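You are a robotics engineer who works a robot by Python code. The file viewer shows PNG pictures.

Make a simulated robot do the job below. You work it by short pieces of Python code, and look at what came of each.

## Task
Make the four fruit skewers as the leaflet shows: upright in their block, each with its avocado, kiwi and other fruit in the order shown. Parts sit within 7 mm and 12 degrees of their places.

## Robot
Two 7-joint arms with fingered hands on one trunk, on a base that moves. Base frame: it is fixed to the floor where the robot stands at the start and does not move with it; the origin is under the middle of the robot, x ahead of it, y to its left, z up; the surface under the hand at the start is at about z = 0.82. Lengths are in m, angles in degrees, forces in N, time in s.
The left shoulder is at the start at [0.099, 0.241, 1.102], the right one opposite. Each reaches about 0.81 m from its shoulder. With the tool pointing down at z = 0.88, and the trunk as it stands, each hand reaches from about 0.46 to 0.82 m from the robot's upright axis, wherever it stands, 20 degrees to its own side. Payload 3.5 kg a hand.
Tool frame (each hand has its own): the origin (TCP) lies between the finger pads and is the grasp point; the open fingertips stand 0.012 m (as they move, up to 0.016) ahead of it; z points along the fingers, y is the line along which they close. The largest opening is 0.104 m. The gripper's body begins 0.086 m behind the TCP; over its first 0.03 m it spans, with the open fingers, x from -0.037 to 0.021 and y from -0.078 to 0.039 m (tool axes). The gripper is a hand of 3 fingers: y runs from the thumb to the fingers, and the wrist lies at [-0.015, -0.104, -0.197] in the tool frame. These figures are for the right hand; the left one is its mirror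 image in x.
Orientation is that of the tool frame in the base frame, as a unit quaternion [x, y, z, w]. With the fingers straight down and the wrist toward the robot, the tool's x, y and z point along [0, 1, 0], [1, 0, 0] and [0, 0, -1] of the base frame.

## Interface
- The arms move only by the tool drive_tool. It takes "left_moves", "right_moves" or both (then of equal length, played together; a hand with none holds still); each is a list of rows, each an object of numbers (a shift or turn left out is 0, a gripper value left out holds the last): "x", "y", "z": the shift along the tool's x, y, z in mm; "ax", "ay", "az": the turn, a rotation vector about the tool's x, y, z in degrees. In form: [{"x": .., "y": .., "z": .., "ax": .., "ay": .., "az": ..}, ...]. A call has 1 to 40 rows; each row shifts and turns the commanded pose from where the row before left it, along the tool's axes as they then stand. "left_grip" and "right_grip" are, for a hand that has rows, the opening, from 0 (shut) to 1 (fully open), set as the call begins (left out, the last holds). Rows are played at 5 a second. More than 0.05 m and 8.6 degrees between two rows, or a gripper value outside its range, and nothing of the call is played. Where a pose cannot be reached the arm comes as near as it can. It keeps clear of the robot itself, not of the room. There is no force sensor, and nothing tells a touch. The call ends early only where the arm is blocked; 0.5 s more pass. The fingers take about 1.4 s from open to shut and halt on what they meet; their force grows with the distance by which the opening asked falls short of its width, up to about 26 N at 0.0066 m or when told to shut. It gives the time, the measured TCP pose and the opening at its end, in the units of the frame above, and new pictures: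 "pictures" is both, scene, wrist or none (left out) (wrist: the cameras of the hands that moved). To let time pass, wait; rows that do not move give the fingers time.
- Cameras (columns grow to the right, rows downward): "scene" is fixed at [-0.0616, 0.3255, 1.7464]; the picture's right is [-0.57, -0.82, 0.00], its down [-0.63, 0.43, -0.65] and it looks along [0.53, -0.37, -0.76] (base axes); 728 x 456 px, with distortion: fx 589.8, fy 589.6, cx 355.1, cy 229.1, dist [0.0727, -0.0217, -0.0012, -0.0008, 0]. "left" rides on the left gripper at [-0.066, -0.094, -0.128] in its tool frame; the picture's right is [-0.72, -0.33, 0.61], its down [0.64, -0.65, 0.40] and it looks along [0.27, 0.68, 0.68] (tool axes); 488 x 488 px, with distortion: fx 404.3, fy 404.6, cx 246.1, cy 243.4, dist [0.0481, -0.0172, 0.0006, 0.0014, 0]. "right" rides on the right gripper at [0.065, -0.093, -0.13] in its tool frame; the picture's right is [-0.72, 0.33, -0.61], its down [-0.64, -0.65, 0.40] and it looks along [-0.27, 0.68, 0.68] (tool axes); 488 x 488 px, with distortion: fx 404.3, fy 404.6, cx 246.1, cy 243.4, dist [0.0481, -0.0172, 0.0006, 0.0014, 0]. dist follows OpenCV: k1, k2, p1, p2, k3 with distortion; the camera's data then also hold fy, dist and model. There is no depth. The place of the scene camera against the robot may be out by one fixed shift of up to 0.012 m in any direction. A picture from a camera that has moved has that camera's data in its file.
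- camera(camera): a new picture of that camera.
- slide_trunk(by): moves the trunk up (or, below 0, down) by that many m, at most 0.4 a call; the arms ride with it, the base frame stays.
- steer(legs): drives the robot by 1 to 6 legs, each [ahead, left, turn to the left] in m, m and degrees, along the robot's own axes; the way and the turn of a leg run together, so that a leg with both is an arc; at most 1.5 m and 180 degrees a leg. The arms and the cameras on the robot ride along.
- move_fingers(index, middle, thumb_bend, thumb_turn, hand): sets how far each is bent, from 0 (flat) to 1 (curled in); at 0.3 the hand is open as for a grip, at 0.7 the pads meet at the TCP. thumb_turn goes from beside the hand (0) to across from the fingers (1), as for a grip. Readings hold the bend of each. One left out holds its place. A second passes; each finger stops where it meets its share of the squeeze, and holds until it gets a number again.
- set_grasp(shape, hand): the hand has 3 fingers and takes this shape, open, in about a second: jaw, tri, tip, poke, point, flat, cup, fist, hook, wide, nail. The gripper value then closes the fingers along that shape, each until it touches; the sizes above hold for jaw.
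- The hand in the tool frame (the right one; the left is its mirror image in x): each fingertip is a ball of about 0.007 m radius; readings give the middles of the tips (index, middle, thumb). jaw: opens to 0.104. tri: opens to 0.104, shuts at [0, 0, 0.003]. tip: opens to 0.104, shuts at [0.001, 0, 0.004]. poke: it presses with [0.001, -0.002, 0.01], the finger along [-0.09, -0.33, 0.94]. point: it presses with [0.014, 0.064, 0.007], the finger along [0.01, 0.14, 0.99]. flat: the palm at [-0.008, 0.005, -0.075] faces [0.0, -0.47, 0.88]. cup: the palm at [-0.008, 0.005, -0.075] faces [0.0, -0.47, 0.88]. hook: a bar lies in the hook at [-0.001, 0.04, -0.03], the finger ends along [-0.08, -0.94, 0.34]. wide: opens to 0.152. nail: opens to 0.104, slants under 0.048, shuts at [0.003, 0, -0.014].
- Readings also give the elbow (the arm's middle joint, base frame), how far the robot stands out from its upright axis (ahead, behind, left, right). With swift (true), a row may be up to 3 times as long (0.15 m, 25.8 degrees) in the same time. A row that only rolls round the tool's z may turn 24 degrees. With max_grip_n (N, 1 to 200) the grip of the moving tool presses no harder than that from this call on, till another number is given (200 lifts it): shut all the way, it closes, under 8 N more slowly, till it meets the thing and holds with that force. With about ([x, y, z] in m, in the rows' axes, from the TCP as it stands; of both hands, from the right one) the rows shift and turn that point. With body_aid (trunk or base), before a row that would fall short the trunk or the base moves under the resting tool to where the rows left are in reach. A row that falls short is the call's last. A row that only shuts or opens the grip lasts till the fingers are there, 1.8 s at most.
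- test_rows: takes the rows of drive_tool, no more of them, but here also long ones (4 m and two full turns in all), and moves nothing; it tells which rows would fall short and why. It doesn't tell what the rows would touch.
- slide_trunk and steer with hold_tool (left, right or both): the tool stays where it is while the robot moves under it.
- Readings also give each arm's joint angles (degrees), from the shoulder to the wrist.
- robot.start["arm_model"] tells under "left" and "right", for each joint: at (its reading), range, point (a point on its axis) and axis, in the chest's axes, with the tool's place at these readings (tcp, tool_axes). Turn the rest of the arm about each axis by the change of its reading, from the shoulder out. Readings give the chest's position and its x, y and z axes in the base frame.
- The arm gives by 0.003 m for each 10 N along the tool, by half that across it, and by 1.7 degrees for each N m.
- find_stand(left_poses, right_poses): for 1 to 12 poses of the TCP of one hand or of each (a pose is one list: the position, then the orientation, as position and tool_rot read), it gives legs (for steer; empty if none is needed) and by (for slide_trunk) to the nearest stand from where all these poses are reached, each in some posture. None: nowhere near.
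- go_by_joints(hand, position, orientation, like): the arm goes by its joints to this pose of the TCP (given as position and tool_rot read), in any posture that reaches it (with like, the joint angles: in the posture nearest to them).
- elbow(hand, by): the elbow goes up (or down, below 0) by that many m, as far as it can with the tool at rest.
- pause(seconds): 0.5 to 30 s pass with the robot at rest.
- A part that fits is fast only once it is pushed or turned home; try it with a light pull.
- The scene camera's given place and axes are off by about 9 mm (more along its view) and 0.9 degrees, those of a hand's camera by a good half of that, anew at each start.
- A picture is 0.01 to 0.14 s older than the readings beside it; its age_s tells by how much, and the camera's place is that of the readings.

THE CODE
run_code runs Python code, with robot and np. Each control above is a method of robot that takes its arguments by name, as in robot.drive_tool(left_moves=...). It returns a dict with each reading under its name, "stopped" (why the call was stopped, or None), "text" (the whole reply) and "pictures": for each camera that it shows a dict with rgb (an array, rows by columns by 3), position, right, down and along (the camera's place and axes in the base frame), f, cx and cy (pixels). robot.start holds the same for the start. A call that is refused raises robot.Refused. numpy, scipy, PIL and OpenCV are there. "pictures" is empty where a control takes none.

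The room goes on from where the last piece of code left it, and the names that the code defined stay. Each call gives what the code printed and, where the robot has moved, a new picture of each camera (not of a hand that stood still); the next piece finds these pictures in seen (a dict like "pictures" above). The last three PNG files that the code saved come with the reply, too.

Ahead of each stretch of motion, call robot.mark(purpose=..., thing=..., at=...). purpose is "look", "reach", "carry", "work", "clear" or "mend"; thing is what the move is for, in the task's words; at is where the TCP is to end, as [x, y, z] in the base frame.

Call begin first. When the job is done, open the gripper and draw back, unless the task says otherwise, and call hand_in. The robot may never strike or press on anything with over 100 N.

Request:
begin()

```text
The code runs in /workdir/runs/start0.
clock: 0.0
left_position: [0.4729, 0.0292, 1.2416]
left_tool_rot: [0.707, 0.708, -0.001, 0.001]
left_width: 0.1035
left_shape: jaw
left_bend: [0.3, 0.3, 0.3, 0.97]
left_fingertips: [[-0.0058, 0.0575, 0.0029], [0.0117, 0.059, 0.0046], [0.0003, -0.0588, 0.0018]]
left_joint angles: [136.0, 10.8, -63.4, 82.7, 82.4, -115.2, 69.4]
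left_elbow: [0.3453, 0.2746, 1.2776]
right_position: [0.427, -0.3714, 1.1337]
right_tool_rot: [0.707, 0.707, 0.0, 0.0]
right_width: 0.1035
right_shape: jaw
right_bend: [0.3, 0.3, 0.3, 0.97]
right_fingertips: [[0.0062, 0.0586, 0.0034], [-0.0107, 0.0583, 0.0046], [0.0004, -0.0593, 0.0027]]
right_joint angles: [92.1, 69.4, -23.3, 117.1, 85.3, -115.2, 37.4]
right_elbow: [0.2214, -0.5163, 1.1063]
trunk travel left (down, up): [-0.2, 0.554]
robot x, y, heading: [0.0001, -0.0026, 0.2]
stands out: [0.548, 0.24, 0.343, 0.594]
chest position: [0.0799, 0.0004, 1.1052]
chest axes: [[0.9752, 0.0, -0.2213], [0.0, 1.0, 0.0], [0.2213, 0.0, 0.9752]]
at 0 s; pictures: scene, right, left
```

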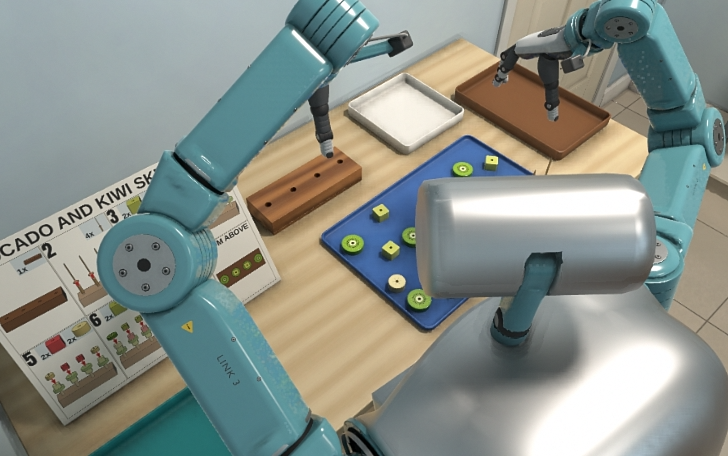

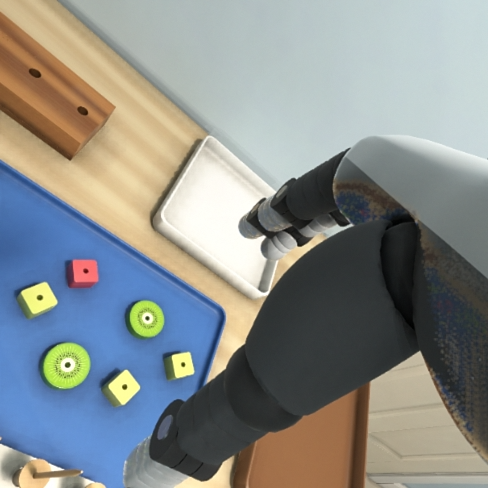

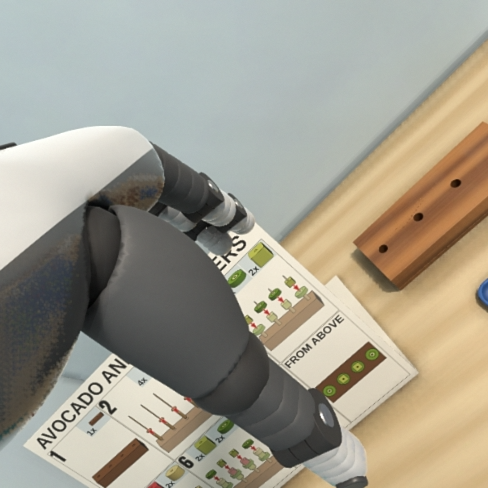

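```python
from PIL import Image
import os, json
print(os.getcwd())
st=robot.start
for k,v in st.items():
    if k not in('pictures','text'): print(k, v)
for k,p in st['pictures'].items():
    print(k,{a:b for a,b in p.items() if a!='rgb'})
def save(p,name,box=None,s=2):
    im=Image.fromarray(np.asarray(p['rgb']).astype(np.uint8))
    if box: im=im.crop(box)
    im=im.resize((int(im.width*s),int(im.height*s)),Image.BICUBIC)
    im.save(name)
P0=st['pictures']
save(P0['scene'],'a.png',(0,150,300,440),4)
save(P0['left'],'b.png',(0,200,440,488),3)
save(P0['scene'],'c.png',s=2)
```

```text
/workdir/runs/start0
stopped None
clock 0.0
left_position [0.4729, 0.0292, 1.2416]
left_tool_rot [0.707, 0.708, -0.001, 0.001]
left_width 0.1035
left_shape jaw
left_bend [0.3, 0.3, 0.3, 0.97]
left_fingertips [[-0.0058, 0.0575, 0.0029], [0.0117, 0.059, 0.0046], [0.0003, -0.0588, 0.0018]]
left_joint angles [136.0, 10.8, -63.4, 82.7, 82.4, -115.2, 69.4]
left_elbow [0.3453, 0.2746, 1.2776]
right_position [0.427, -0.3714, 1.1337]
right_tool_rot [0.707, 0.707, 0.0, 0.0]
right_width 0.1035
right_shape jaw
right_bend [0.3, 0.3, 0.3, 0.97]
right_fingertips [[0.0062, 0.0586, 0.0034], [-0.0107, 0.0583, 0.0046], [0.0004, -0.0593, 0.0027]]
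right_joint angles [92.1, 69.4, -23.3, 117.1, 85.3, -115.2, 37.4]
right_elbow [0.2214, -0.5163, 1.1063]
trunk travel left (down, up) [-0.2, 0.554]
robot x, y, heading [0.0001, -0.0026, 0.2]
stands out [0.548, 0.24, 0.343, 0.594]
chest position [0.0799, 0.0004, 1.1052]
chest axes [[0.9752, 0.0, -0.2213], [0.0, 1.0, 0.0], [0.2213, 0.0, 0.9752]]
arm_model {'left': {'at': [136.05, 10.79, -63.38, 82.69, 82.45, -115.17, 69.37], 'range': [[-66.0, 170.0], [-23.0, 147.0], [-147.0, 147.0], [2.0, 144.0], [-164.0, 164.0], [-115.0, 115.0], [-172.0, 172.0]], 'point': [[0.02, 0.1735, 0.0], [0.02, 0.2405, 0.0], [0.0817, 0.2575, 0.064], [0.2197, 0.2717, 0.2257], [0.2294, 0.2048, 0.2904], [0.207, 0.0444, 0.3885], [0.249, 0.0444, 0.3529]], 'axis': [[0.0, -1.0, 0.0], [-0.7199, 0.0, 0.694], [-0.6818, -0.1872, -0.7072], [0.7018, -0.4402, -0.5601], [0.1181, 0.8472, -0.5179], [-0.6042, -0.3526, -0.7146], [-0.7635, -0.0007, 0.6459]], 'slides': [False, False, False, False, False, False, False], 'tcp': [0.3525, 0.0294, 0.2192], 'tool_axes': [[-0.0008, 1.0, 0.0002], [0.9753, 0.0007, 0.221], [0.221, 0.0004, -0.9753]]}, 'right': {'at': [92.09, 69.42, -23.28, 117.12, 85.29, -115.17, 37.39], 'range': [[-66.0, 170.0], [-23.0, 147.0], [-147.0, 147.0], [2.0, 144.0], [-164.0, 164.0], [-115.0, 115.0], [-172.0, 172.0]], 'point': [[0.02, -0.1735, 0.0], [0.02, -0.2405, 0.0], [0.0518, -0.3252, 0.0012], [0.1356, -0.5189, 0.0306], [0.1614, -0.492, 0.1165], [0.1878, -0.3878, 0.2723], [0.2298, -0.3878, 0.2368]], 'axis': [[0.0, -1.0, 0.0], [0.0364, 0.0, -0.9993], [0.3512, -0.9362, 0.0128], [-0.8738, -0.3228, 0.3637], [0.1393, 0.5504, 0.8232], [0.3926, -0.7939, 0.4644], [0.7636, -0.0001, -0.6457]], 'slides': [False, False, False, False, False, False, False], 'tcp': [0.3332, -0.3727, 0.1031], 'tool_axes': [[-0.0006, 1.0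, -0.0008], [0.9752, 0.0007, 0.2213], [0.2213, -0.0007, -0.9752]]}}
scene {'position': array([-0.0616,  0.3255,  1.7464]), 'right': array([-0.5682, -0.8229,  0.    ]), 'down': array([-0.6286,  0.4341, -0.6454]), 'along': array([ 0.531 , -0.3667, -0.7639]), 'f': 589.8, 'cx': 355.1, 'cy': 229.1, 'fy': 589.6, 'dist': array([ 0.0727, -0.0217, -0.0012, -0.0008,  0.    ]), 'model': 'radial', 'age_s': 0.119}
right {'position': array([ 0.3344, -0.3068,  1.2632]), 'right': array([ 0.327 , -0.719 ,  0.6133]), 'down': array([-0.652 , -0.6415, -0.4043]), 'along': array([ 0.6841, -0.2677, -0.6785]), 'f': 404.3, 'cx': 246.1, 'cy': 243.4, 'fy': 404.6, 'dist': array([ 0.0481, -0.0172,  0.0006,  0.0014,  0.    ]), 'model': 'radial', 'age_s': 0.117}
left {'position': array([ 0.3792, -0.037 ,  1.3698]), 'right': array([-0.3266, -0.7193, -0.6132]), 'down': array([-0.6537,  0.6404, -0.4031]), 'along': array([ 0.6827,  0.2692, -0.6794]), 'f': 404.3, 'cx': 246.1, 'cy': 243.4, 'fy': 404.6, 'dist': array([ 0.0481, -0.0172,  0.0006,  0.0014,  0.    ]), 'model': 'radial', 'age_s': 0.093}
at 0 s; pictures: a.png, b.png, c.png
```

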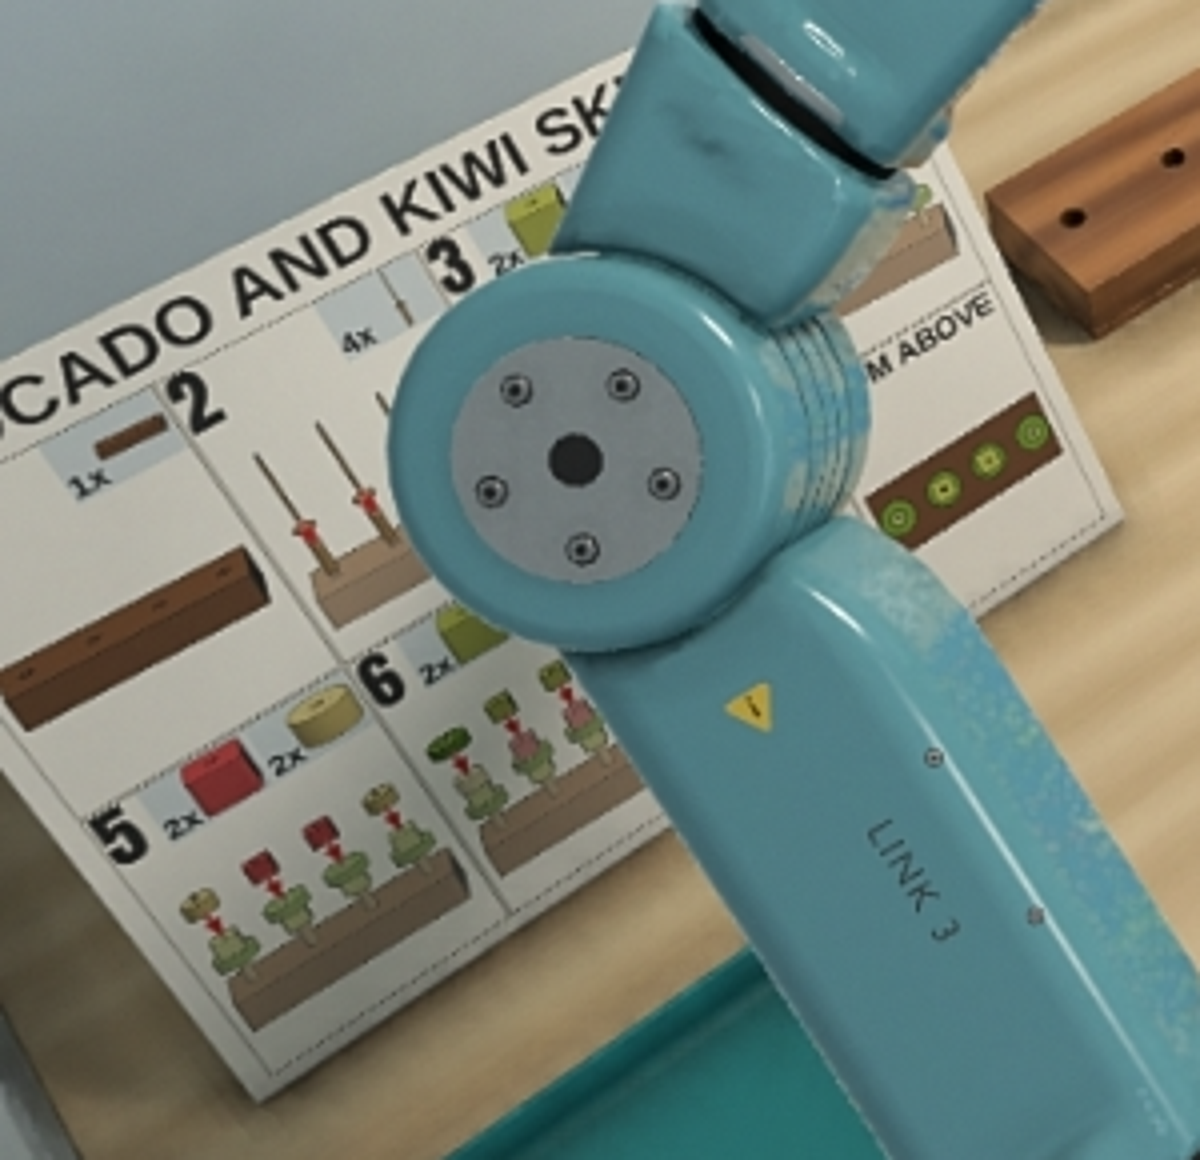

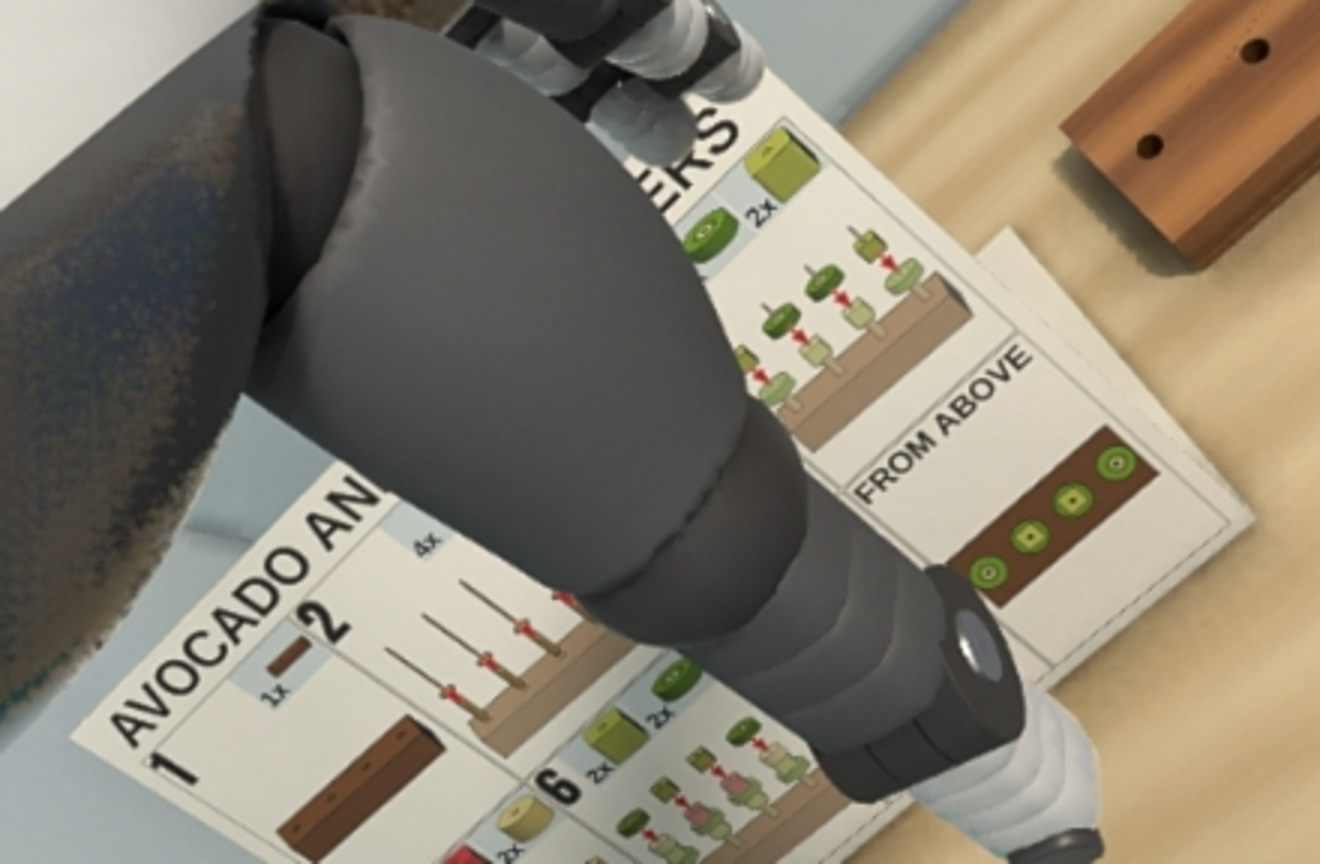

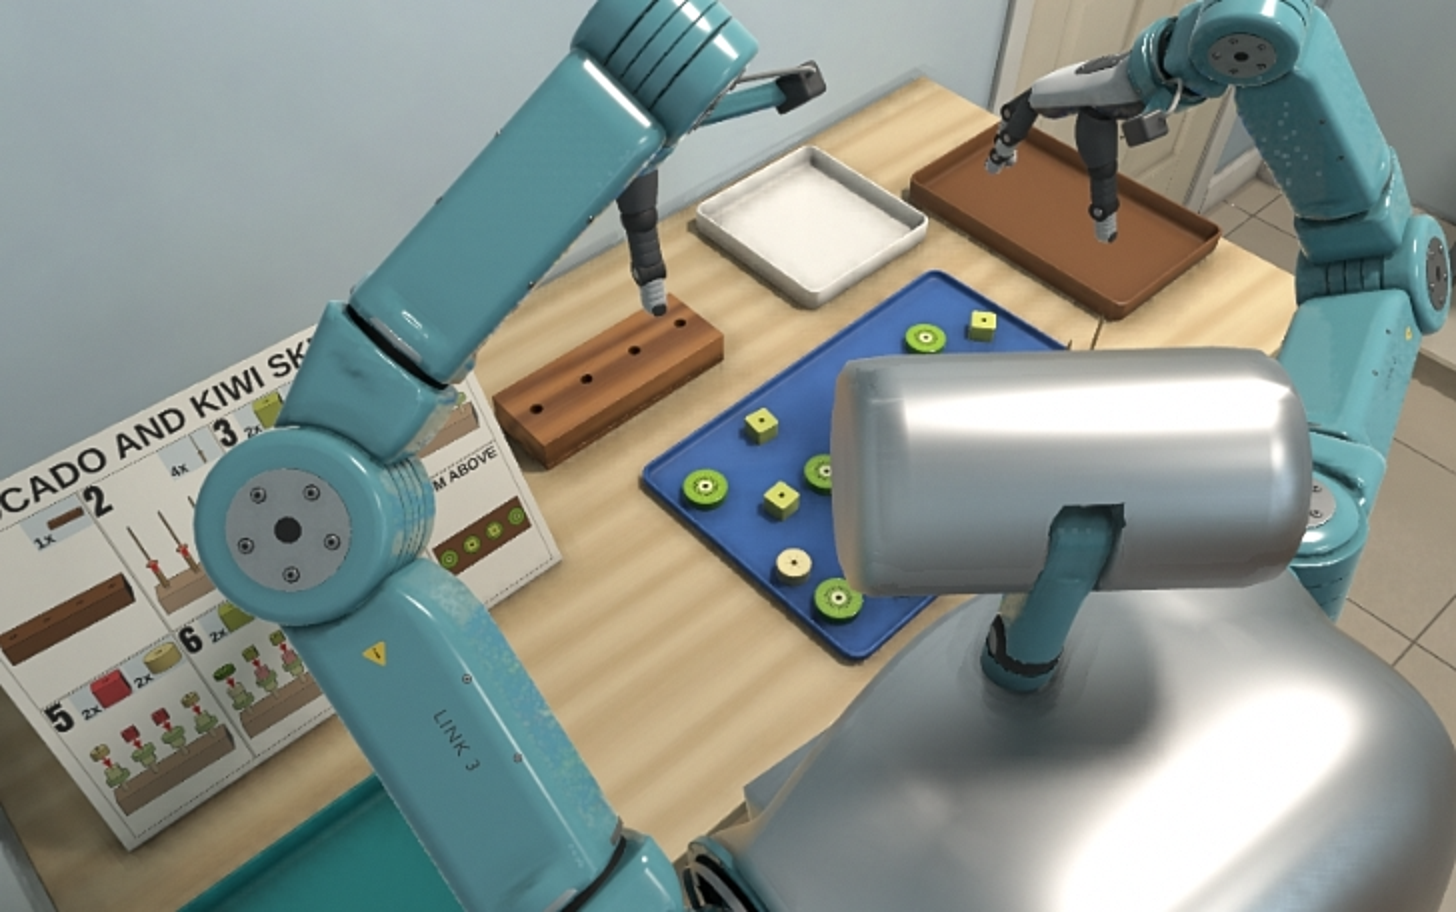

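```python
import cv2
from scipy.spatial.transform import Rotation as Rot
def camK(p): return np.array([[p['f'],0,p['cx']],[0,p.get('fy',p['f']),p['cy']],[0,0,1]])
def camR(p): return np.array([p['right'],p['down'],p['along']],float)
def ray(p,u,v):
    x=cv2.undistortPoints(np.array([[[u,v]]],float),camK(p),np.array(p['dist'],float))[0,0]
    d=camR(p).T@np.array([x[0],x[1],1]); return d/np.linalg.norm(d)
def onz(p,u,v,z):
    d=ray(p,u,v); o=np.array(p['position']); return o+d*(z-o[2])/d[2]
def proj(p,X):
    X=np.asarray(X,float); sh=X.shape
    c=(X.reshape(-1,3)-p['position'])@camR(p).T
    x=c[:,0]/c[:,2]; y=c[:,1]/c[:,2]; r2=x*x+y*y
    k1,k2,p1,p2,k3=p['dist']
    g=1+k1*r2+k2*r2**2+k3*r2**3
    xd=x*g+2*p1*x*y+p2*(r2+2*x*x); yd=y*g+p1*(r2+2*y*y)+2*p2*x*y
    uv=np.stack([p['f']*xd+p['cx'],p.get('fy',p['f'])*yd+p['cy']],-1)
    uv[(c[:,2]<0.01)|(r2>1.6)]=-1000
    return uv.reshape(sh[:-1]+(2,))
def tri(obs):
    A=np.zeros((3,3));b=np.zeros(3)
    for p,u,v in obs:
        d=ray(p,u,v);M=np.eye(3)-np.outer(d,d);A+=M;b+=M@p['position']
    X=np.linalg.solve(A,b)
    return X,[np.round(proj(p,X)-[u,v],1) for p,u,v in obs]
def topview(p,z,x0,x1,y0,y1,res=0.0005,name=None,grid=0.05):
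    xs=np.arange(x1,x0,-res); ys=np.arange(y1,y0,-res)
    X,Y=np.meshgrid(xs,ys,indexing='ij')
    uv=proj(p,np.stack([X,Y,np.full_like(X,z)],-1)).astype(np.float32)
    im=cv2.remap(np.asarray(p['rgb']).astype(np.uint8),uv[...,0],uv[...,1],cv2.INTER_CUBIC)
    if grid:
        for gx in np.arange(np.ceil(x0/grid)*grid,x1,grid):
            r=int(round((x1-gx)/res)); cv2.line(im,(0,r),(im.shape[1],r),(255,255,255),1); cv2.putText(im,'%.2f'%gx,(2,r-2),0,0.45,(0,0,0),1)
        for gy in np.arange(np.ceil(y0/grid)*grid,y1,grid):
            c=int(round((y1-gy)/res)); cv2.line(im,(c,0),(c,im.shape[0]),(255,255,255),1); cv2.putText(im,'%.2f'%gy,(c+2,12),0,0.45,(0,0,0),1)
    if name: Image.fromarray(im).save(name)
    return im
topview(P0['scene'],0.82,0.15,0.85,-0.65,0.55,0.001,'a.png',0.1)
topview(P0['right'],0.82,0.15,0.85,-0.65,0.55,0.001,'b.png',0.1)
save(P0['right'],'c.png',(0,240,260,488),4)
```

```text
at 0 s; pictures: a.png, b.png, c.png
```

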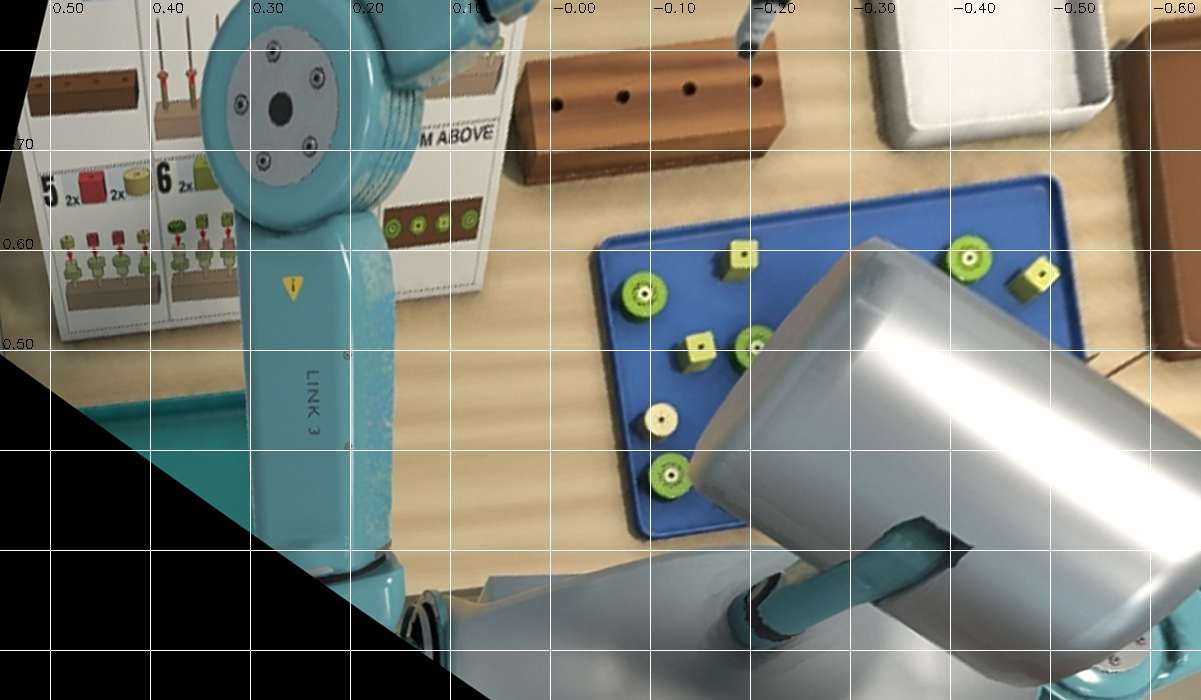

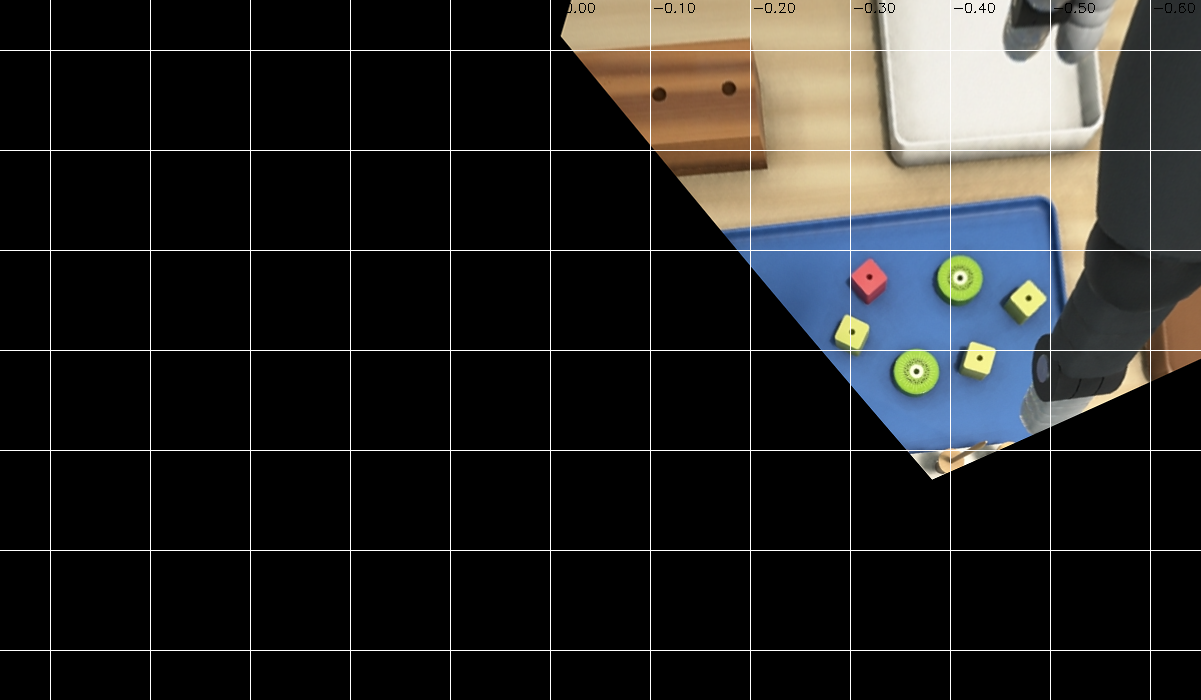

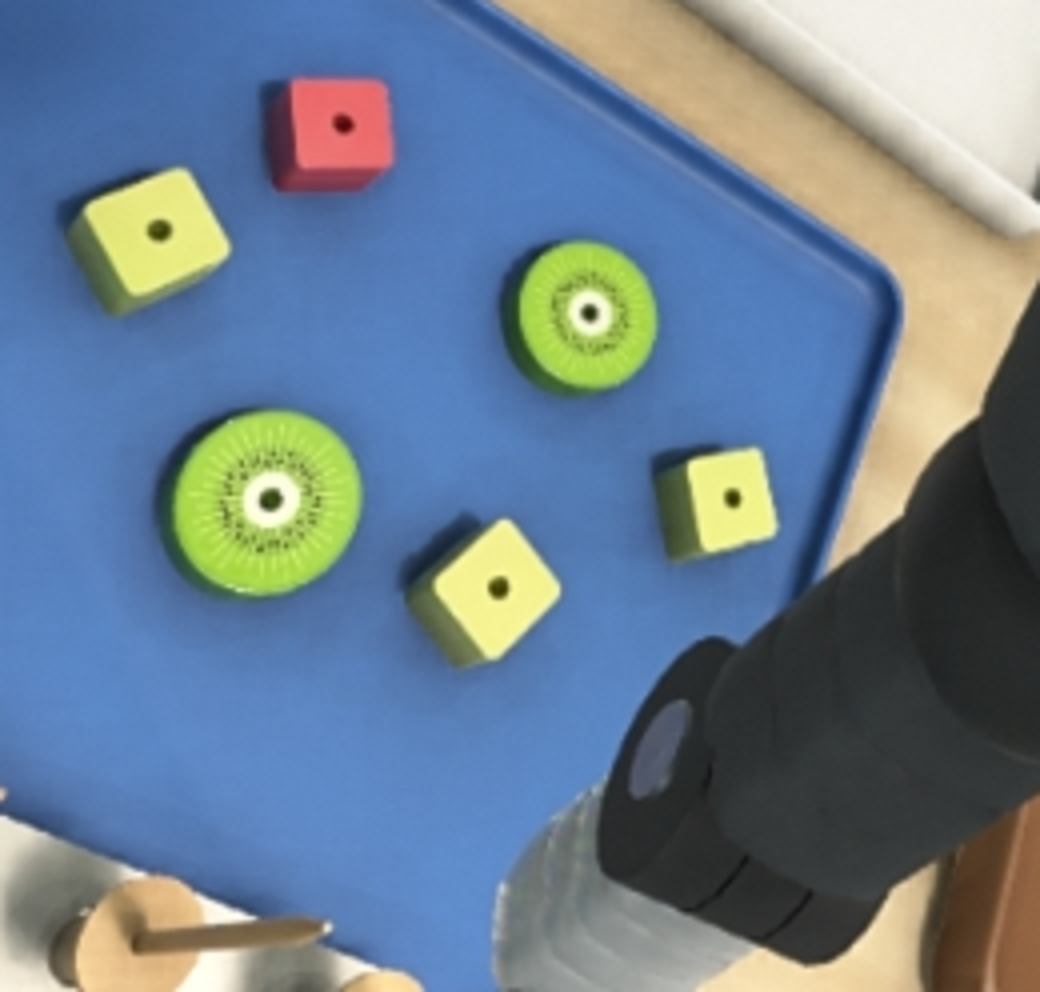

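```python
from scipy.optimize import least_squares
np.set_printoptions(precision=4,suppress=True,linewidth=160)
AM=st['arm_model']
def fk_chest(h,q):
    m=AM[h]; R=np.eye(3); t=np.zeros(3); pts=[]
    for i in range(7):
        a=np.array(m['axis'][i]); a=a/np.linalg.norm(a); p=np.array(m['point'][i])
        pts.append(R@p+t)
        Ri=Rot.from_rotvec(a*np.radians(q[i]-m['at'][i])).as_matrix()
        t=R@(p-Ri@p)+t; R=R@Ri
    return R@np.array(m['tcp'])+t, R@np.array(m['tool_axes']).T, np.array(pts)
S={'r':st}
def chest():
    return np.array(S['r']['chest position']), np.array(S['r']['chest axes']).T
def fk(h,q,ch=None):
    cp,cR=ch or chest(); p,R,pts=fk_chest(h,q)
    return cp+cR@p, cR@R, pts@cR.T+cp
def ik(h,p,R,q0=None,ch=None,w=0.0005):
    m=AM[h]; rg=np.array(m['range']); q0=np.array(S['r'][h+'_joint angles'] if q0 is None else q0,float)
    q0=np.clip(q0,rg[:,0]+0.5,rg[:,1]-0.5)
    def f(q):
        pp,RR,_=fk(h,q,ch)
        return np.r_[(pp-p)*100,Rot.from_matrix(RR@R.T).as_rotvec()*20,(q-q0)*w]
    s=least_squares(f,q0,bounds=(rg[:,0],rg[:,1]))
    e=f(s.x); return s.x,np.linalg.norm(e[:3])*10,np.degrees(np.linalg.norm(e[3:6])/20)
RD=np.array([[0,1,0],[1,0,0],[0,0,-1.]]).T
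def Rz(a): return Rot.from_euler('z',a,degrees=True).as_matrix()
def Rx(a): return Rot.from_euler('x',a,degrees=True).as_matrix()
def Ry(a): return Rot.from_euler('y',a,degrees=True).as_matrix()
def ori(yaw=0,rx=0,ry=0): return Rz(yaw)@RD@Rx(rx)@Ry(ry)
def pose(h,r=None):
    r=r or S['r']; return np.array(r[h+'_position']),Rot.from_quat(r[h+'_tool_rot']).as_matrix()
for h in('left','right'):
    print(fk(h,st[h+'_joint angles'])[0],pose(h)[0])
# camera in tool frame
CT={}
for h in('left','right'):
    p,R=pose(h); c=P0[h]; CT[h]=(R.T@(c['position']-p),camR(c)@R); print(h,CT[h])
def vcam(h,p,R):
    c=dict(P0[h]); c['position']=p+R@CT[h][0]; M=CT[h][1]@R.T; c['right'],c['down'],c['along']=M; return c
# rough positions
print(tri([(P0['scene'],462,169),(P0['right'],147.5,318.3)]))
print(tri([(P0['scene'],491,160),(P0['right'],183,364.5)]))
print(tri([(P0['scene'],340,161.5),(P0['right'],83,110)]))
print(tri([(P0['scene'],317,175),(P0['right'],35,73),(P0['left'],456,183)]))
print(tri([(P0['scene'],268.5,204.5),(P0['left'],383,248.5)]))
for z in (0.86,0.88,0.9,0.92): print(z,onz(P0['right'],35,475,z))
for z in (0.95,0.98,1.0,1.02): print(z,onz(P0['right'],82,472,z))
for nm,p in dict(f1=(0.37,-0.11,0.84),f2=(0.55,-0.09,0.84),f3=(0.55,-0.47,0.84),sk=(0.38,-0.39,0.9),b1=(0.71,0.02,1.02),b4=(0.73,-0.18,1.02),b1l=(0.71,0.02,0.92)).items():
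    for yaw in (-30,0,30,60,90):
        q,ep,er=ik('right',np.array(p),ori(yaw)); print(nm,yaw,np.round(q),round(ep,1),round(er,1))
```

```text
[0.4725 0.03   1.2406] [0.4729 0.0292 1.2416]
[ 0.4276 -0.3723  1.1319] [ 0.427  -0.3714  1.1337]
left (array([-0.0664, -0.0938, -0.128 ]), array([[-0.7171, -0.3276,  0.6152],
       [ 0.6425, -0.6528,  0.4013],
       [ 0.2702,  0.6831,  0.6786]]))
right (array([ 0.0646, -0.0926, -0.1295]), array([[-0.719 ,  0.327 , -0.6133],
       [-0.6415, -0.652 ,  0.4043],
       [-0.2677,  0.6841,  0.6785]]))
(array([ 0.574 , -0.4065,  0.8321]), [array([2.5, 2.4]), array([ 2.6, -6. ])])
(array([ 0.5471, -0.4657,  0.8483]), [array([3.3, 2.3]), array([ 2. , -7.7])])
(array([ 0.7373, -0.1869,  0.8503]), [array([0.4, 1. ]), array([ 1.3, -1.3])])
(array([ 0.7195, -0.1297,  0.859 ]), [array([ 5.6, -0.2]), array([2.6, 1.8]), array([-11.3,   4.4])])
(array([ 0.7409, -0.0114,  0.8124]), [array([3. , 2.2]), array([-4.9, -2. ])])
0.86 [ 0.3845 -0.3924  0.86  ]
0.88 [ 0.382  -0.3882  0.88  ]
0.9 [ 0.3795 -0.3839  0.9   ]
0.92 [ 0.377  -0.3797  0.92  ]
0.95 [ 0.3868 -0.3986  0.95  ]
0.98 [ 0.3818 -0.3898  0.98  ]
1.0 [ 0.3784 -0.384   1.    ]
1.02 [ 0.3751 -0.3781  1.02  ]
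f1 -30 [ 100.   21. -104.  141.   58. -115.  148.] 0.0 0.0
f1 0 [ 138.    9. -137.  144.   52.  -66.  143.] 12.9 3.3
f1 30 [ 134.   31. -139.  144.   36.  -49.  104.] 15.0 3.8
f1 60 [ 52.  51. -51. 142.  57. -74.  17.] 0.0 0.0
f1 90 [ 53.  47. -47. 131.  81. -78. -22.] 0.0 0.0
f2 -30 [  73.   18.  -67.  103.   26. -114.   92.] 0.0 0.0
f2 0 [ 69.  27. -63. 111.  30. -95.  65.] 0.0 0.0
f2 30 [ 67.  32. -57. 109.  44. -78.  32.] 0.0 0.0
f2 60 [ 66.  32. -51.  99.  67. -73.  -8.] 0.0 0.0
f2 90 [ 69.  25. -46.  83.  82. -85. -47.] 0.0 0.0
f3 -30 [ 53.  72. -42. 103.  46. -72.  59.] 0.0 0.0
f3 0 [ 52.  77. -42.  97.  69. -53.  19.] 0.0 0.0
f3 30 [ 45.  67. -22.  82.  87. -66. -32.] 0.0 0.0
f3 60 [ 59.  56. -23.  61.  90. -89. -69.] 0.0 0.0
f3 90 [  81.   44.  -35.   28.   83. -108. -108.] 0.0 0.0
sk -30 [ 166.  106. -146.  144.   54.  -95.   70.] 10.5 3.1
sk 0 [ 81. 110. -74. 143.  66. -52.  44.] 0.0 0.0
sk 30 [ 85. 110. -77. 131.  98. -47. -11.] 0.0 0.0
sk 60 [ 83. 102. -74. 119. 121. -59. -52.] 0.0 0.0
sk 90 [  25.   55.   18.  107.  102. -115.  -63.] 0.0 0.0
b1 -30 [115. -23. -89.  14.  63. -82.  66.] 10.0 3.1
b1 0 [108. -12. -62.  31.  45. -79.  40.] 0.0 0.0
b1 30 [106.  -8. -54.  31.  58. -73.   4.] 0.0 0.0
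b1 60 [110. -12. -36.  11.  62. -74. -40.] 10.1 3.2
b1 90 [109. -11. -36.  11.  73. -82. -68.] 32.2 10.3
b4 -30 [104.  10. -62.  47.  38. -93.  57.] 0.0 0.0
b4 0 [101.  17. -55.  55.  49. -84.  29.] 0.0 0.0
b4 30 [101.  16. -48.  44.  64. -79. -10.] 0.0 0.0
b4 60 [109.   7. -34.  11.  66. -83. -57.] 9.4 3.0
b4 90 [109.   8. -39.  11.  76. -92. -83.] 33.6 10.7
b1l -30 [104. -23. -90.  15.  56. -77.  72.] 5.2 1.6
b1l 0 [ 95.  -8. -65.  42.  39. -75.  46.] 0.0 0.0
b1l 30 [ 94.  -4. -58.  42.  53. -67.   9.] 0.0 0.0
b1l 60 [100. -12. -39.  11.  64. -67. -44.] 5.3 1.6
b1l 90 [ 99. -11. -36.  11.  71. -76. -73.] 28.0 8.8
at 0 s; pictures: none, as the robot has not moved
```

```python
maskL=np.full((488,488),255,np.uint8)
cv2.fillPoly(maskL,[np.array([(0,140),(130,120),(165,145),(255,215),(255,260),(275,350),(345,425),(372,488),(300,488),(190,405),(85,340),(0,455)])],0)
mp=np.pad(maskL,1); sdL=cv2.distanceTransform(mp,cv2.DIST_L2,5)[1:-1,1:-1]
holes0=np.array([[0.712,0.008],[0.72,-0.055],[0.727,-0.118],[0.735,-0.182]])
tg=np.array([[x,y,z] for x,y in holes0 for z in(0.86,1.03)])
HP=np.array([[0,0.07,0.01],[0,-0.068,0.01],[0,0,0],[0,0.04,-0.08],[0.015,-0.104,-0.197],[-0.066,-0.094,-0.128]])
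rng=np.random.default_rng(0); res=[]
for it in range(150000):
    p=np.array([rng.uniform(0.36,0.52),rng.uniform(0.1,0.3),rng.uniform(0.98,1.2)])
    yaw,rx,ry=rng.uniform(-90,20),rng.uniform(-70,10),rng.uniform(-50,50)
    R=ori(yaw,rx,ry); hp=HP@R.T+p
    if hp[:,1].min()<0.13 or hp[:,0].max()>0.53 or hp[:,2].min()<0.95: continue
    c=vcam('left',p,R); uv=proj(c,tg)
    if uv.min()<0 or uv.max()>487: continue
    m=sdL[uv[:,1].astype(int),uv[:,0].astype(int)].min()
    if m<12: continue
    res.append((np.linalg.norm(c['position']-tg.mean(0)),m,p,yaw,rx,ry,c['position']))
print(len(res)); res.sort(key=lambda r:r[0])
n=0
for r in res[:400]:
    q,ep,er=ik('left',r[2],ori(*r[3:6]))
    if ep<1 and er<0.5:
        pts=fk('left',q)[2]
        print(round(r[0],3),round(r[1]),r[2],np.round(r[3:6]),r[6],np.round(q),pts[3],np.round(proj(P0['scene'],np.array([pts[3],pts[5],r[2]]))).tolist()); n+=1
        if n>14: break
```

```text
6392
0.511 15 [0.4557 0.1589 0.999 ] [-12. -13. -34.] [0.3386 0.2013 1.1177] [101.  80. -82. 139.  72. -38.  66.] [0.182  0.5324 1.1019] [[7.0, 625.0], [169.0, 345.0], [253.0, 284.0]]
0.512 43 [0.4679 0.1577 1.0158] [-22. -27. -18.] [0.3218 0.1894 1.1008] [101.  78. -80. 143.  55. -40.  64.] [0.189  0.5303 1.1031] [[7.0, 616.0], [186.0, 344.0], [248.0, 272.0]]
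0.514 25 [0.5066 0.1793 1.0362] [-67. -51.  18.] [0.3575 0.2648 1.0272] [ 110.   83. -103.  129.   32.    8.   44.] [0.1644 0.5368 1.1027] [[7.0, 649.0], [129.0, 368.0], [221.0, 254.0]]
0.516 20 [0.4473 0.1563 1.0372] [ -3.  -7. -31.] [0.3364 0.1719 1.1678] [104.  73. -70. 141.  74. -60.  81.] [0.2114 0.5221 1.1134] [[6.0, 583.0], [189.0, 317.0], [254.0, 273.0]]
0.522 21 [0.4511 0.1539 1.0122] [ -4. -17. -44.] [0.3246 0.2026 1.1182] [101.  84. -86. 144.  54. -31.  87.] [0.161  0.5375 1.1008] [[8.0, 654.0], [179.0, 368.0], [256.0, 280.0]]
0.525 24 [0.4639 0.1808 1.0126] [-24. -17. -22.] [0.3385 0.2221 1.1229] [103.  79. -79. 134.  85. -42.  40.] [0.1821 0.5323 1.1072] [[5.0, 624.0], [146.0, 331.0], [236.0, 282.0]]
0.527 17 [0.4874 0.1782 1.0383] [-74. -52.  24.] [0.3432 0.2701 1.0193] [104.  86. -98. 131.  31.  12.  39.] [0.1497 0.5397 1.0977] [[10.0, 669.0], [131.0, 380.0], [228.0, 261.0]]
0.527 20 [0.4854 0.1973 1.0052] [-48. -38.  12.] [0.3224 0.2428 1.0365] [103.  87. -91. 141.  42. -21.  40.] [0.1455 0.5404 1.1004] [[9.0, 675.0], [161.0, 377.0], [220.0, 281.0]]
0.527 19 [0.4478 0.1517 1.0725] [-11.  -7. -23.] [0.3382 0.1626 1.2047] [105.  65. -60. 134.  85. -72.  69.] [0.2496 0.5033 1.12  ] [[14.0, 530.0], [184.0, 276.0], [253.0, 256.0]]
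0.528 18 [0.4454 0.1644 1.0482] [ -9.  -4. -32.] [0.3443 0.1913 1.1848] [105.  74. -69. 135.  88. -59.  68.] [0.2067 0.5238 1.1158] [[4.0, 589.0], [161.0, 305.0], [248.0, 272.0]]
0.528 14 [0.4519 0.1585 1.0522] [ -5.  -3. -41.] [0.3545 0.2031 1.1868] [105.  77. -72. 135.  89. -50.  72.] [0.1939 0.5285 1.1125] [[4.0, 607.0], [152.0, 315.0], [249.0, 265.0]]
0.528 16 [0.46   0.1731 0.9959] [-11. -22. -41.] [0.331  0.2346 1.0916] [101.  86. -92. 138.  69. -18.  60.] [0.1465 0.5402 1.0984] [[10.0, 674.0], [152.0, 379.0], [243.0, 288.0]]
0.53 15 [0.4971 0.195  1.0211] [-85. -47.  36.] [0.3588 0.2945 0.9968] [ 105.   86. -101.  127.   18.   17.   42.] [0.1502 0.5396 1.0973] [[10.0, 669.0], [117.0, 384.0], [217.0, 269.0]]
0.53 38 [0.4536 0.1528 1.0711] [ -2.  -6. -38.] [0.3458 0.1827 1.2018] [105.  74. -67. 138.  81. -57.  81.] [0.2095 0.5227 1.117 ] [[4.0, 585.0], [171.0, 306.0], [251.0, 255.0]]
0.531 15 [0.459  0.1583 1.0313] [-21. -28. -26.] [0.3168 0.2094 1.1137] [104.  83. -83. 141.  65. -30.  58.] [0.1661 0.5364 1.1054] [[5.0, 646.0], [167.0, 353.0], [249.0, 270.0]]
at 0 s; pictures: none, as the robot has not moved
```

```python
from scipy.spatial.transform import Slerp
from scipy.interpolate import PchipInterpolator
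CMD={h:pose(h) for h in('left','right')}
LOG=[]
def path_poses(start,wps,step=0.035,astep=7.0,ease=True,n=None,blend=0.0):
    """poses along waypoints (corners rounded by blend), eased at both ends"""
    ps=[np.array(start[0],float)]+[np.array(w[0],float) for w in wps]; Rs=[start[1]]+[w[1] for w in wps]
    cost=[max(np.linalg.norm(ps[i+1]-ps[i])/step,np.degrees(Rot.from_matrix(Rs[i].T@Rs[i+1]).magnitude())/astep,1e-4) for i in range(len(wps))]
    T=np.r_[0,np.cumsum(cost)]; sl=Slerp(T,Rot.from_matrix(np.array(Rs))); ps=np.array(ps)
    lin=lambda t: np.array([np.interp(t,T,ps[:,k]) for k in range(3)])
    def pos(t):
        for i in range(1,len(T)-1):
            b0=min(blend/step,cost[i-1]*0.5); b1=min(blend/step,cost[i]*0.5)
            if blend>0 and T[i]-b0<t<T[i]+b1:
                s=(t-(T[i]-b0))/(b0+b1); return (1-s)**2*lin(T[i]-b0)+2*s*(1-s)*ps[i]+s*s*lin(T[i]+b1)
        return lin(t)
    N=n or max(1,int(np.ceil(T[-1]+(1.0 if ease and T[-1]>1.5 else 0))))
    w=np.ones(N)
    if ease and N>=3: w[0]=w[-1]=0.5
    ts=np.cumsum(w)/w.sum()*T[-1]
    return [(pos(t),sl(min(t,T[-1])).as_matrix()) for t in ts]
def to_rows(start,poses):
    rows=[];p,R=start
    for pn,Rn in poses:
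        d=R.T@(pn-p)*1000; w=np.degrees(Rot.from_matrix(R.T@Rn).as_rotvec())
        rows.append(dict(x=float(d[0]),y=float(d[1]),z=float(d[2]),ax=float(w[0]),ay=float(w[1]),az=float(w[2]))); p,R=pn,Rn
    return rows
def report(r,hs=('right',)):
    for h in hs:
        p,R=pose(h,r)
        print(h,'t',r['clock'],'stop',r['stopped'],'p',p,'err mm',np.round((p-CMD[h][0])*1000,1),'deg',np.round(np.degrees(Rot.from_matrix(R@CMD[h][1].T).as_rotvec()),2),'w',r[h+'_width'],'q',r[h+'_joint angles'])
def go(wps,h='right',grip=None,pics=None,test=False,step=0.035,astep=7.0,blend=0.03,ease=True,n=None,hold=0,**kw):
    poses=path_poses(CMD[h],wps,step,astep,ease,n,blend); rows=to_rows(CMD[h],poses)+[{} for _ in range(hold)]
    rows=[r if r else dict(x=0.0) for r in rows]
    if test:
        t=robot.test_rows(**{h+'_moves':rows}); print(t['text']); return t
    a={h+'_moves':rows}; a.update(kw)
    if grip is not None: a[h+'_grip']=float(grip)
    if pics: a['pictures']=pics
    r=robot.drive_tool(**a); S['r']=r; CMD[h]=poses[-1]; LOG.append(r); report(r,(h,))
    if r['stopped']: print(r['text']); CMD[h]=pose(h,r)
    return r
pL,RL=np.array([0.468,0.17,1.03]),ori(-25,-27,-16)
pR,RR=np.array([0.385,-0.405,1.09]),ori(25)
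print(np.round(proj(vcam('left',pL,RL),tg)).tolist())
print(np.round(proj(vcam('left',pL,RL),np.array([[0.32,-0.09,0.82],[0.6,-0.05,0.82],[0.38,-0.38,0.9],[0.64,-0.5,0.82]]))).tolist())
sk=np.array([[0.378,y,z] for y in(-0.30,-0.34,-0.38,-0.42,-0.46) for z in(0.86,0.99)])
print(np.round(proj(vcam('right',pR,RR),sk)).tolist())
print(ik('right',pR,RR),ik('left',pL,RL))
pl=path_poses(CMD['left'],[(pL,RL)]); pr=path_poses(CMD['right'],[(pR,RR)],n=len(pl))
print(len(pl))
t=robot.test_rows(left_moves=to_rows(CMD['left'],pl),right_moves=to_rows(CMD['right'],pr)); print(t)
```

```text
[[320.0, 286.0], [251.0, 166.0], [349.0, 254.0], [288.0, 137.0], [376.0, 225.0], [321.0, 111.0], [400.0, 199.0], [351.0, 87.0]]
[[-1000.0, -1000.0], [441.0, 299.0], [-1000.0, -1000.0], [596.0, 98.0]]
[[-9.0, 292.0], [35.0, 219.0], [16.0, 336.0], [70.0, 279.0], [41.0, 381.0], [104.0, 339.0], [66.0, 426.0], [139.0, 401.0], [91.0, 472.0], [175.0, 465.0]]
(array([  51.3588,   68.679 ,   20.6849,  117.3509,   95.7363, -115.    ,    8.305 ]), np.float64(0.0011909508052475658), np.float64(0.00026479712377885646)) (array([104.9029,  80.5545, -80.343 , 140.5812,  66.0733, -37.8664,  52.2838]), np.float64(0.0009065942055661153), np.float64(0.00041989113679435973))
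9
{'stopped': None, 'text': 'every row is in reach\nleft fingertips at the last pose, as now bent (base frame): [[0.511, 0.143, 1.056], [0.521, 0.156, 1.051], [0.42, 0.192, 1.002]]\nright fingertips at the last pose, as now bent (base frame): [[0.435, -0.376, 1.086], [0.443, -0.391, 1.085], [0.332, -0.431, 1.087]]', 'every row is in reach': '', 'left fingertips at the last pose, as now bent (base frame)': [[0.511, 0.143, 1.056], [0.521, 0.156, 1.051], [0.42, 0.192, 1.002]], 'right fingertips at the last pose, as now bent (base frame)': [[0.435, -0.376, 1.086], [0.443, -0.391, 1.085], [0.332, -0.431, 1.087]], 'pictures': {}}
at 0 s; pictures: scene
```

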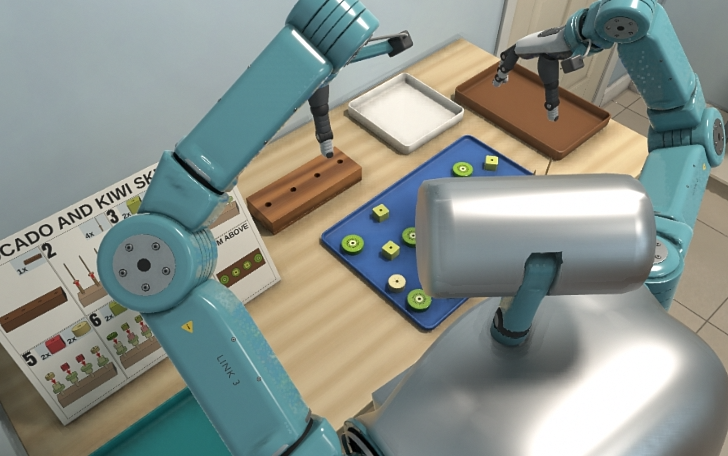

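```python
pR,RR=np.array([0.38,-0.395,1.09]),ori(30)
pl=path_poses(CMD['left'],[(pL,RL)]); pr=path_poses(CMD['right'],[(pR,RR)],n=len(pl))
robot.mark(purpose='reach',thing='skewer (left hand parks clear of the leaflet and watches the block)',at=pR.tolist())
r=robot.drive_tool(left_moves=to_rows(CMD['left'],pl),right_moves=to_rows(CMD['right'],pr),pictures='both')
S['r']=r; CMD['left']=pl[-1]; CMD['right']=pr[-1]; report(r,('left','right')); print(r['text'])
P1=r['pictures']; R1=r
save(P1['right'],'a.png',s=2); save(P1['scene'],'b.png',(0,130,300,440),4); save(P1['left'],'c.png',s=2)
```

```text
left t 1.9 stop stopped in row 8 (left hand): the arm was blocked; the commanded pose is now the measured one p [0.4662 0.1164 1.1044] err mm [ -1.8 -53.6  74.4] deg [7.79 7.42 9.16] w 0.1035 q [109.3, 53.6, -59.7, 133.7, 73.4, -79.2, 66.7]
right t 1.9 stop stopped in row 8 (left hand): the arm was blocked; the commanded pose is now the measured one p [ 0.3969 -0.3907  1.1047] err mm [16.9  4.3 14.7] deg [  0.     0.   -10.05] w 0.1035 q [78.3, 91.1, -21.6, 118.2, 105.2, -91.5, 12.7]
clock: 1.9
left_position: [0.4662, 0.1164, 1.1044]
left_tool_rot: [0.803, 0.569, 0.011, 0.177]
left_width: 0.1035
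left_shape: jaw
left_bend: [0.3, 0.3, 0.3, 0.97]
left_fingertips: [[-0.0058, 0.0575, 0.0029], [0.0117, 0.059, 0.0046], [0.0003, -0.0588, 0.0018]]
left_joint angles: [109.3, 53.6, -59.7, 133.7, 73.4, -79.2, 66.7]
left_elbow: [0.2947, 0.4681, 1.1372]
right_position: [0.3969, -0.3907, 1.1047]
right_tool_rot: [0.574, 0.819, 0.0, 0.0]
right_width: 0.1035
right_shape: jaw
right_bend: [0.3, 0.3, 0.3, 0.97]
right_fingertips: [[0.0062, 0.0586, 0.0034], [-0.0107, 0.0583, 0.0046], [0.0004, -0.0593, 0.0027]]
right_joint angles: [78.3, 91.1, -21.6, 118.2, 105.2, -91.5, 12.7]
right_elbow: [0.1138, -0.5403, 1.1251]
left joints allow a turn about the tool's z of: [220.0, -150.0]
right joints allow a turn about the tool's z of: [40.0, -70.0]
trunk travel left (down, up): [-0.2, 0.554]
robot x, y, heading: [0.0001, -0.0027, 0.2]
stands out: [0.54, 0.24, 0.537, 0.607]
chest position: [0.0804, -0.0025, 1.1057]
chest axes: [[0.9752, 0.0004, -0.2214], [0.0001, 1.0, 0.002], [0.2214, -0.0019, 0.9752]]
stopped in row 8 (left hand): the arm was blocked; the commanded pose is now the measured one
at 2 s; pictures: scene, right, left, a.png, b.png, c.png
```

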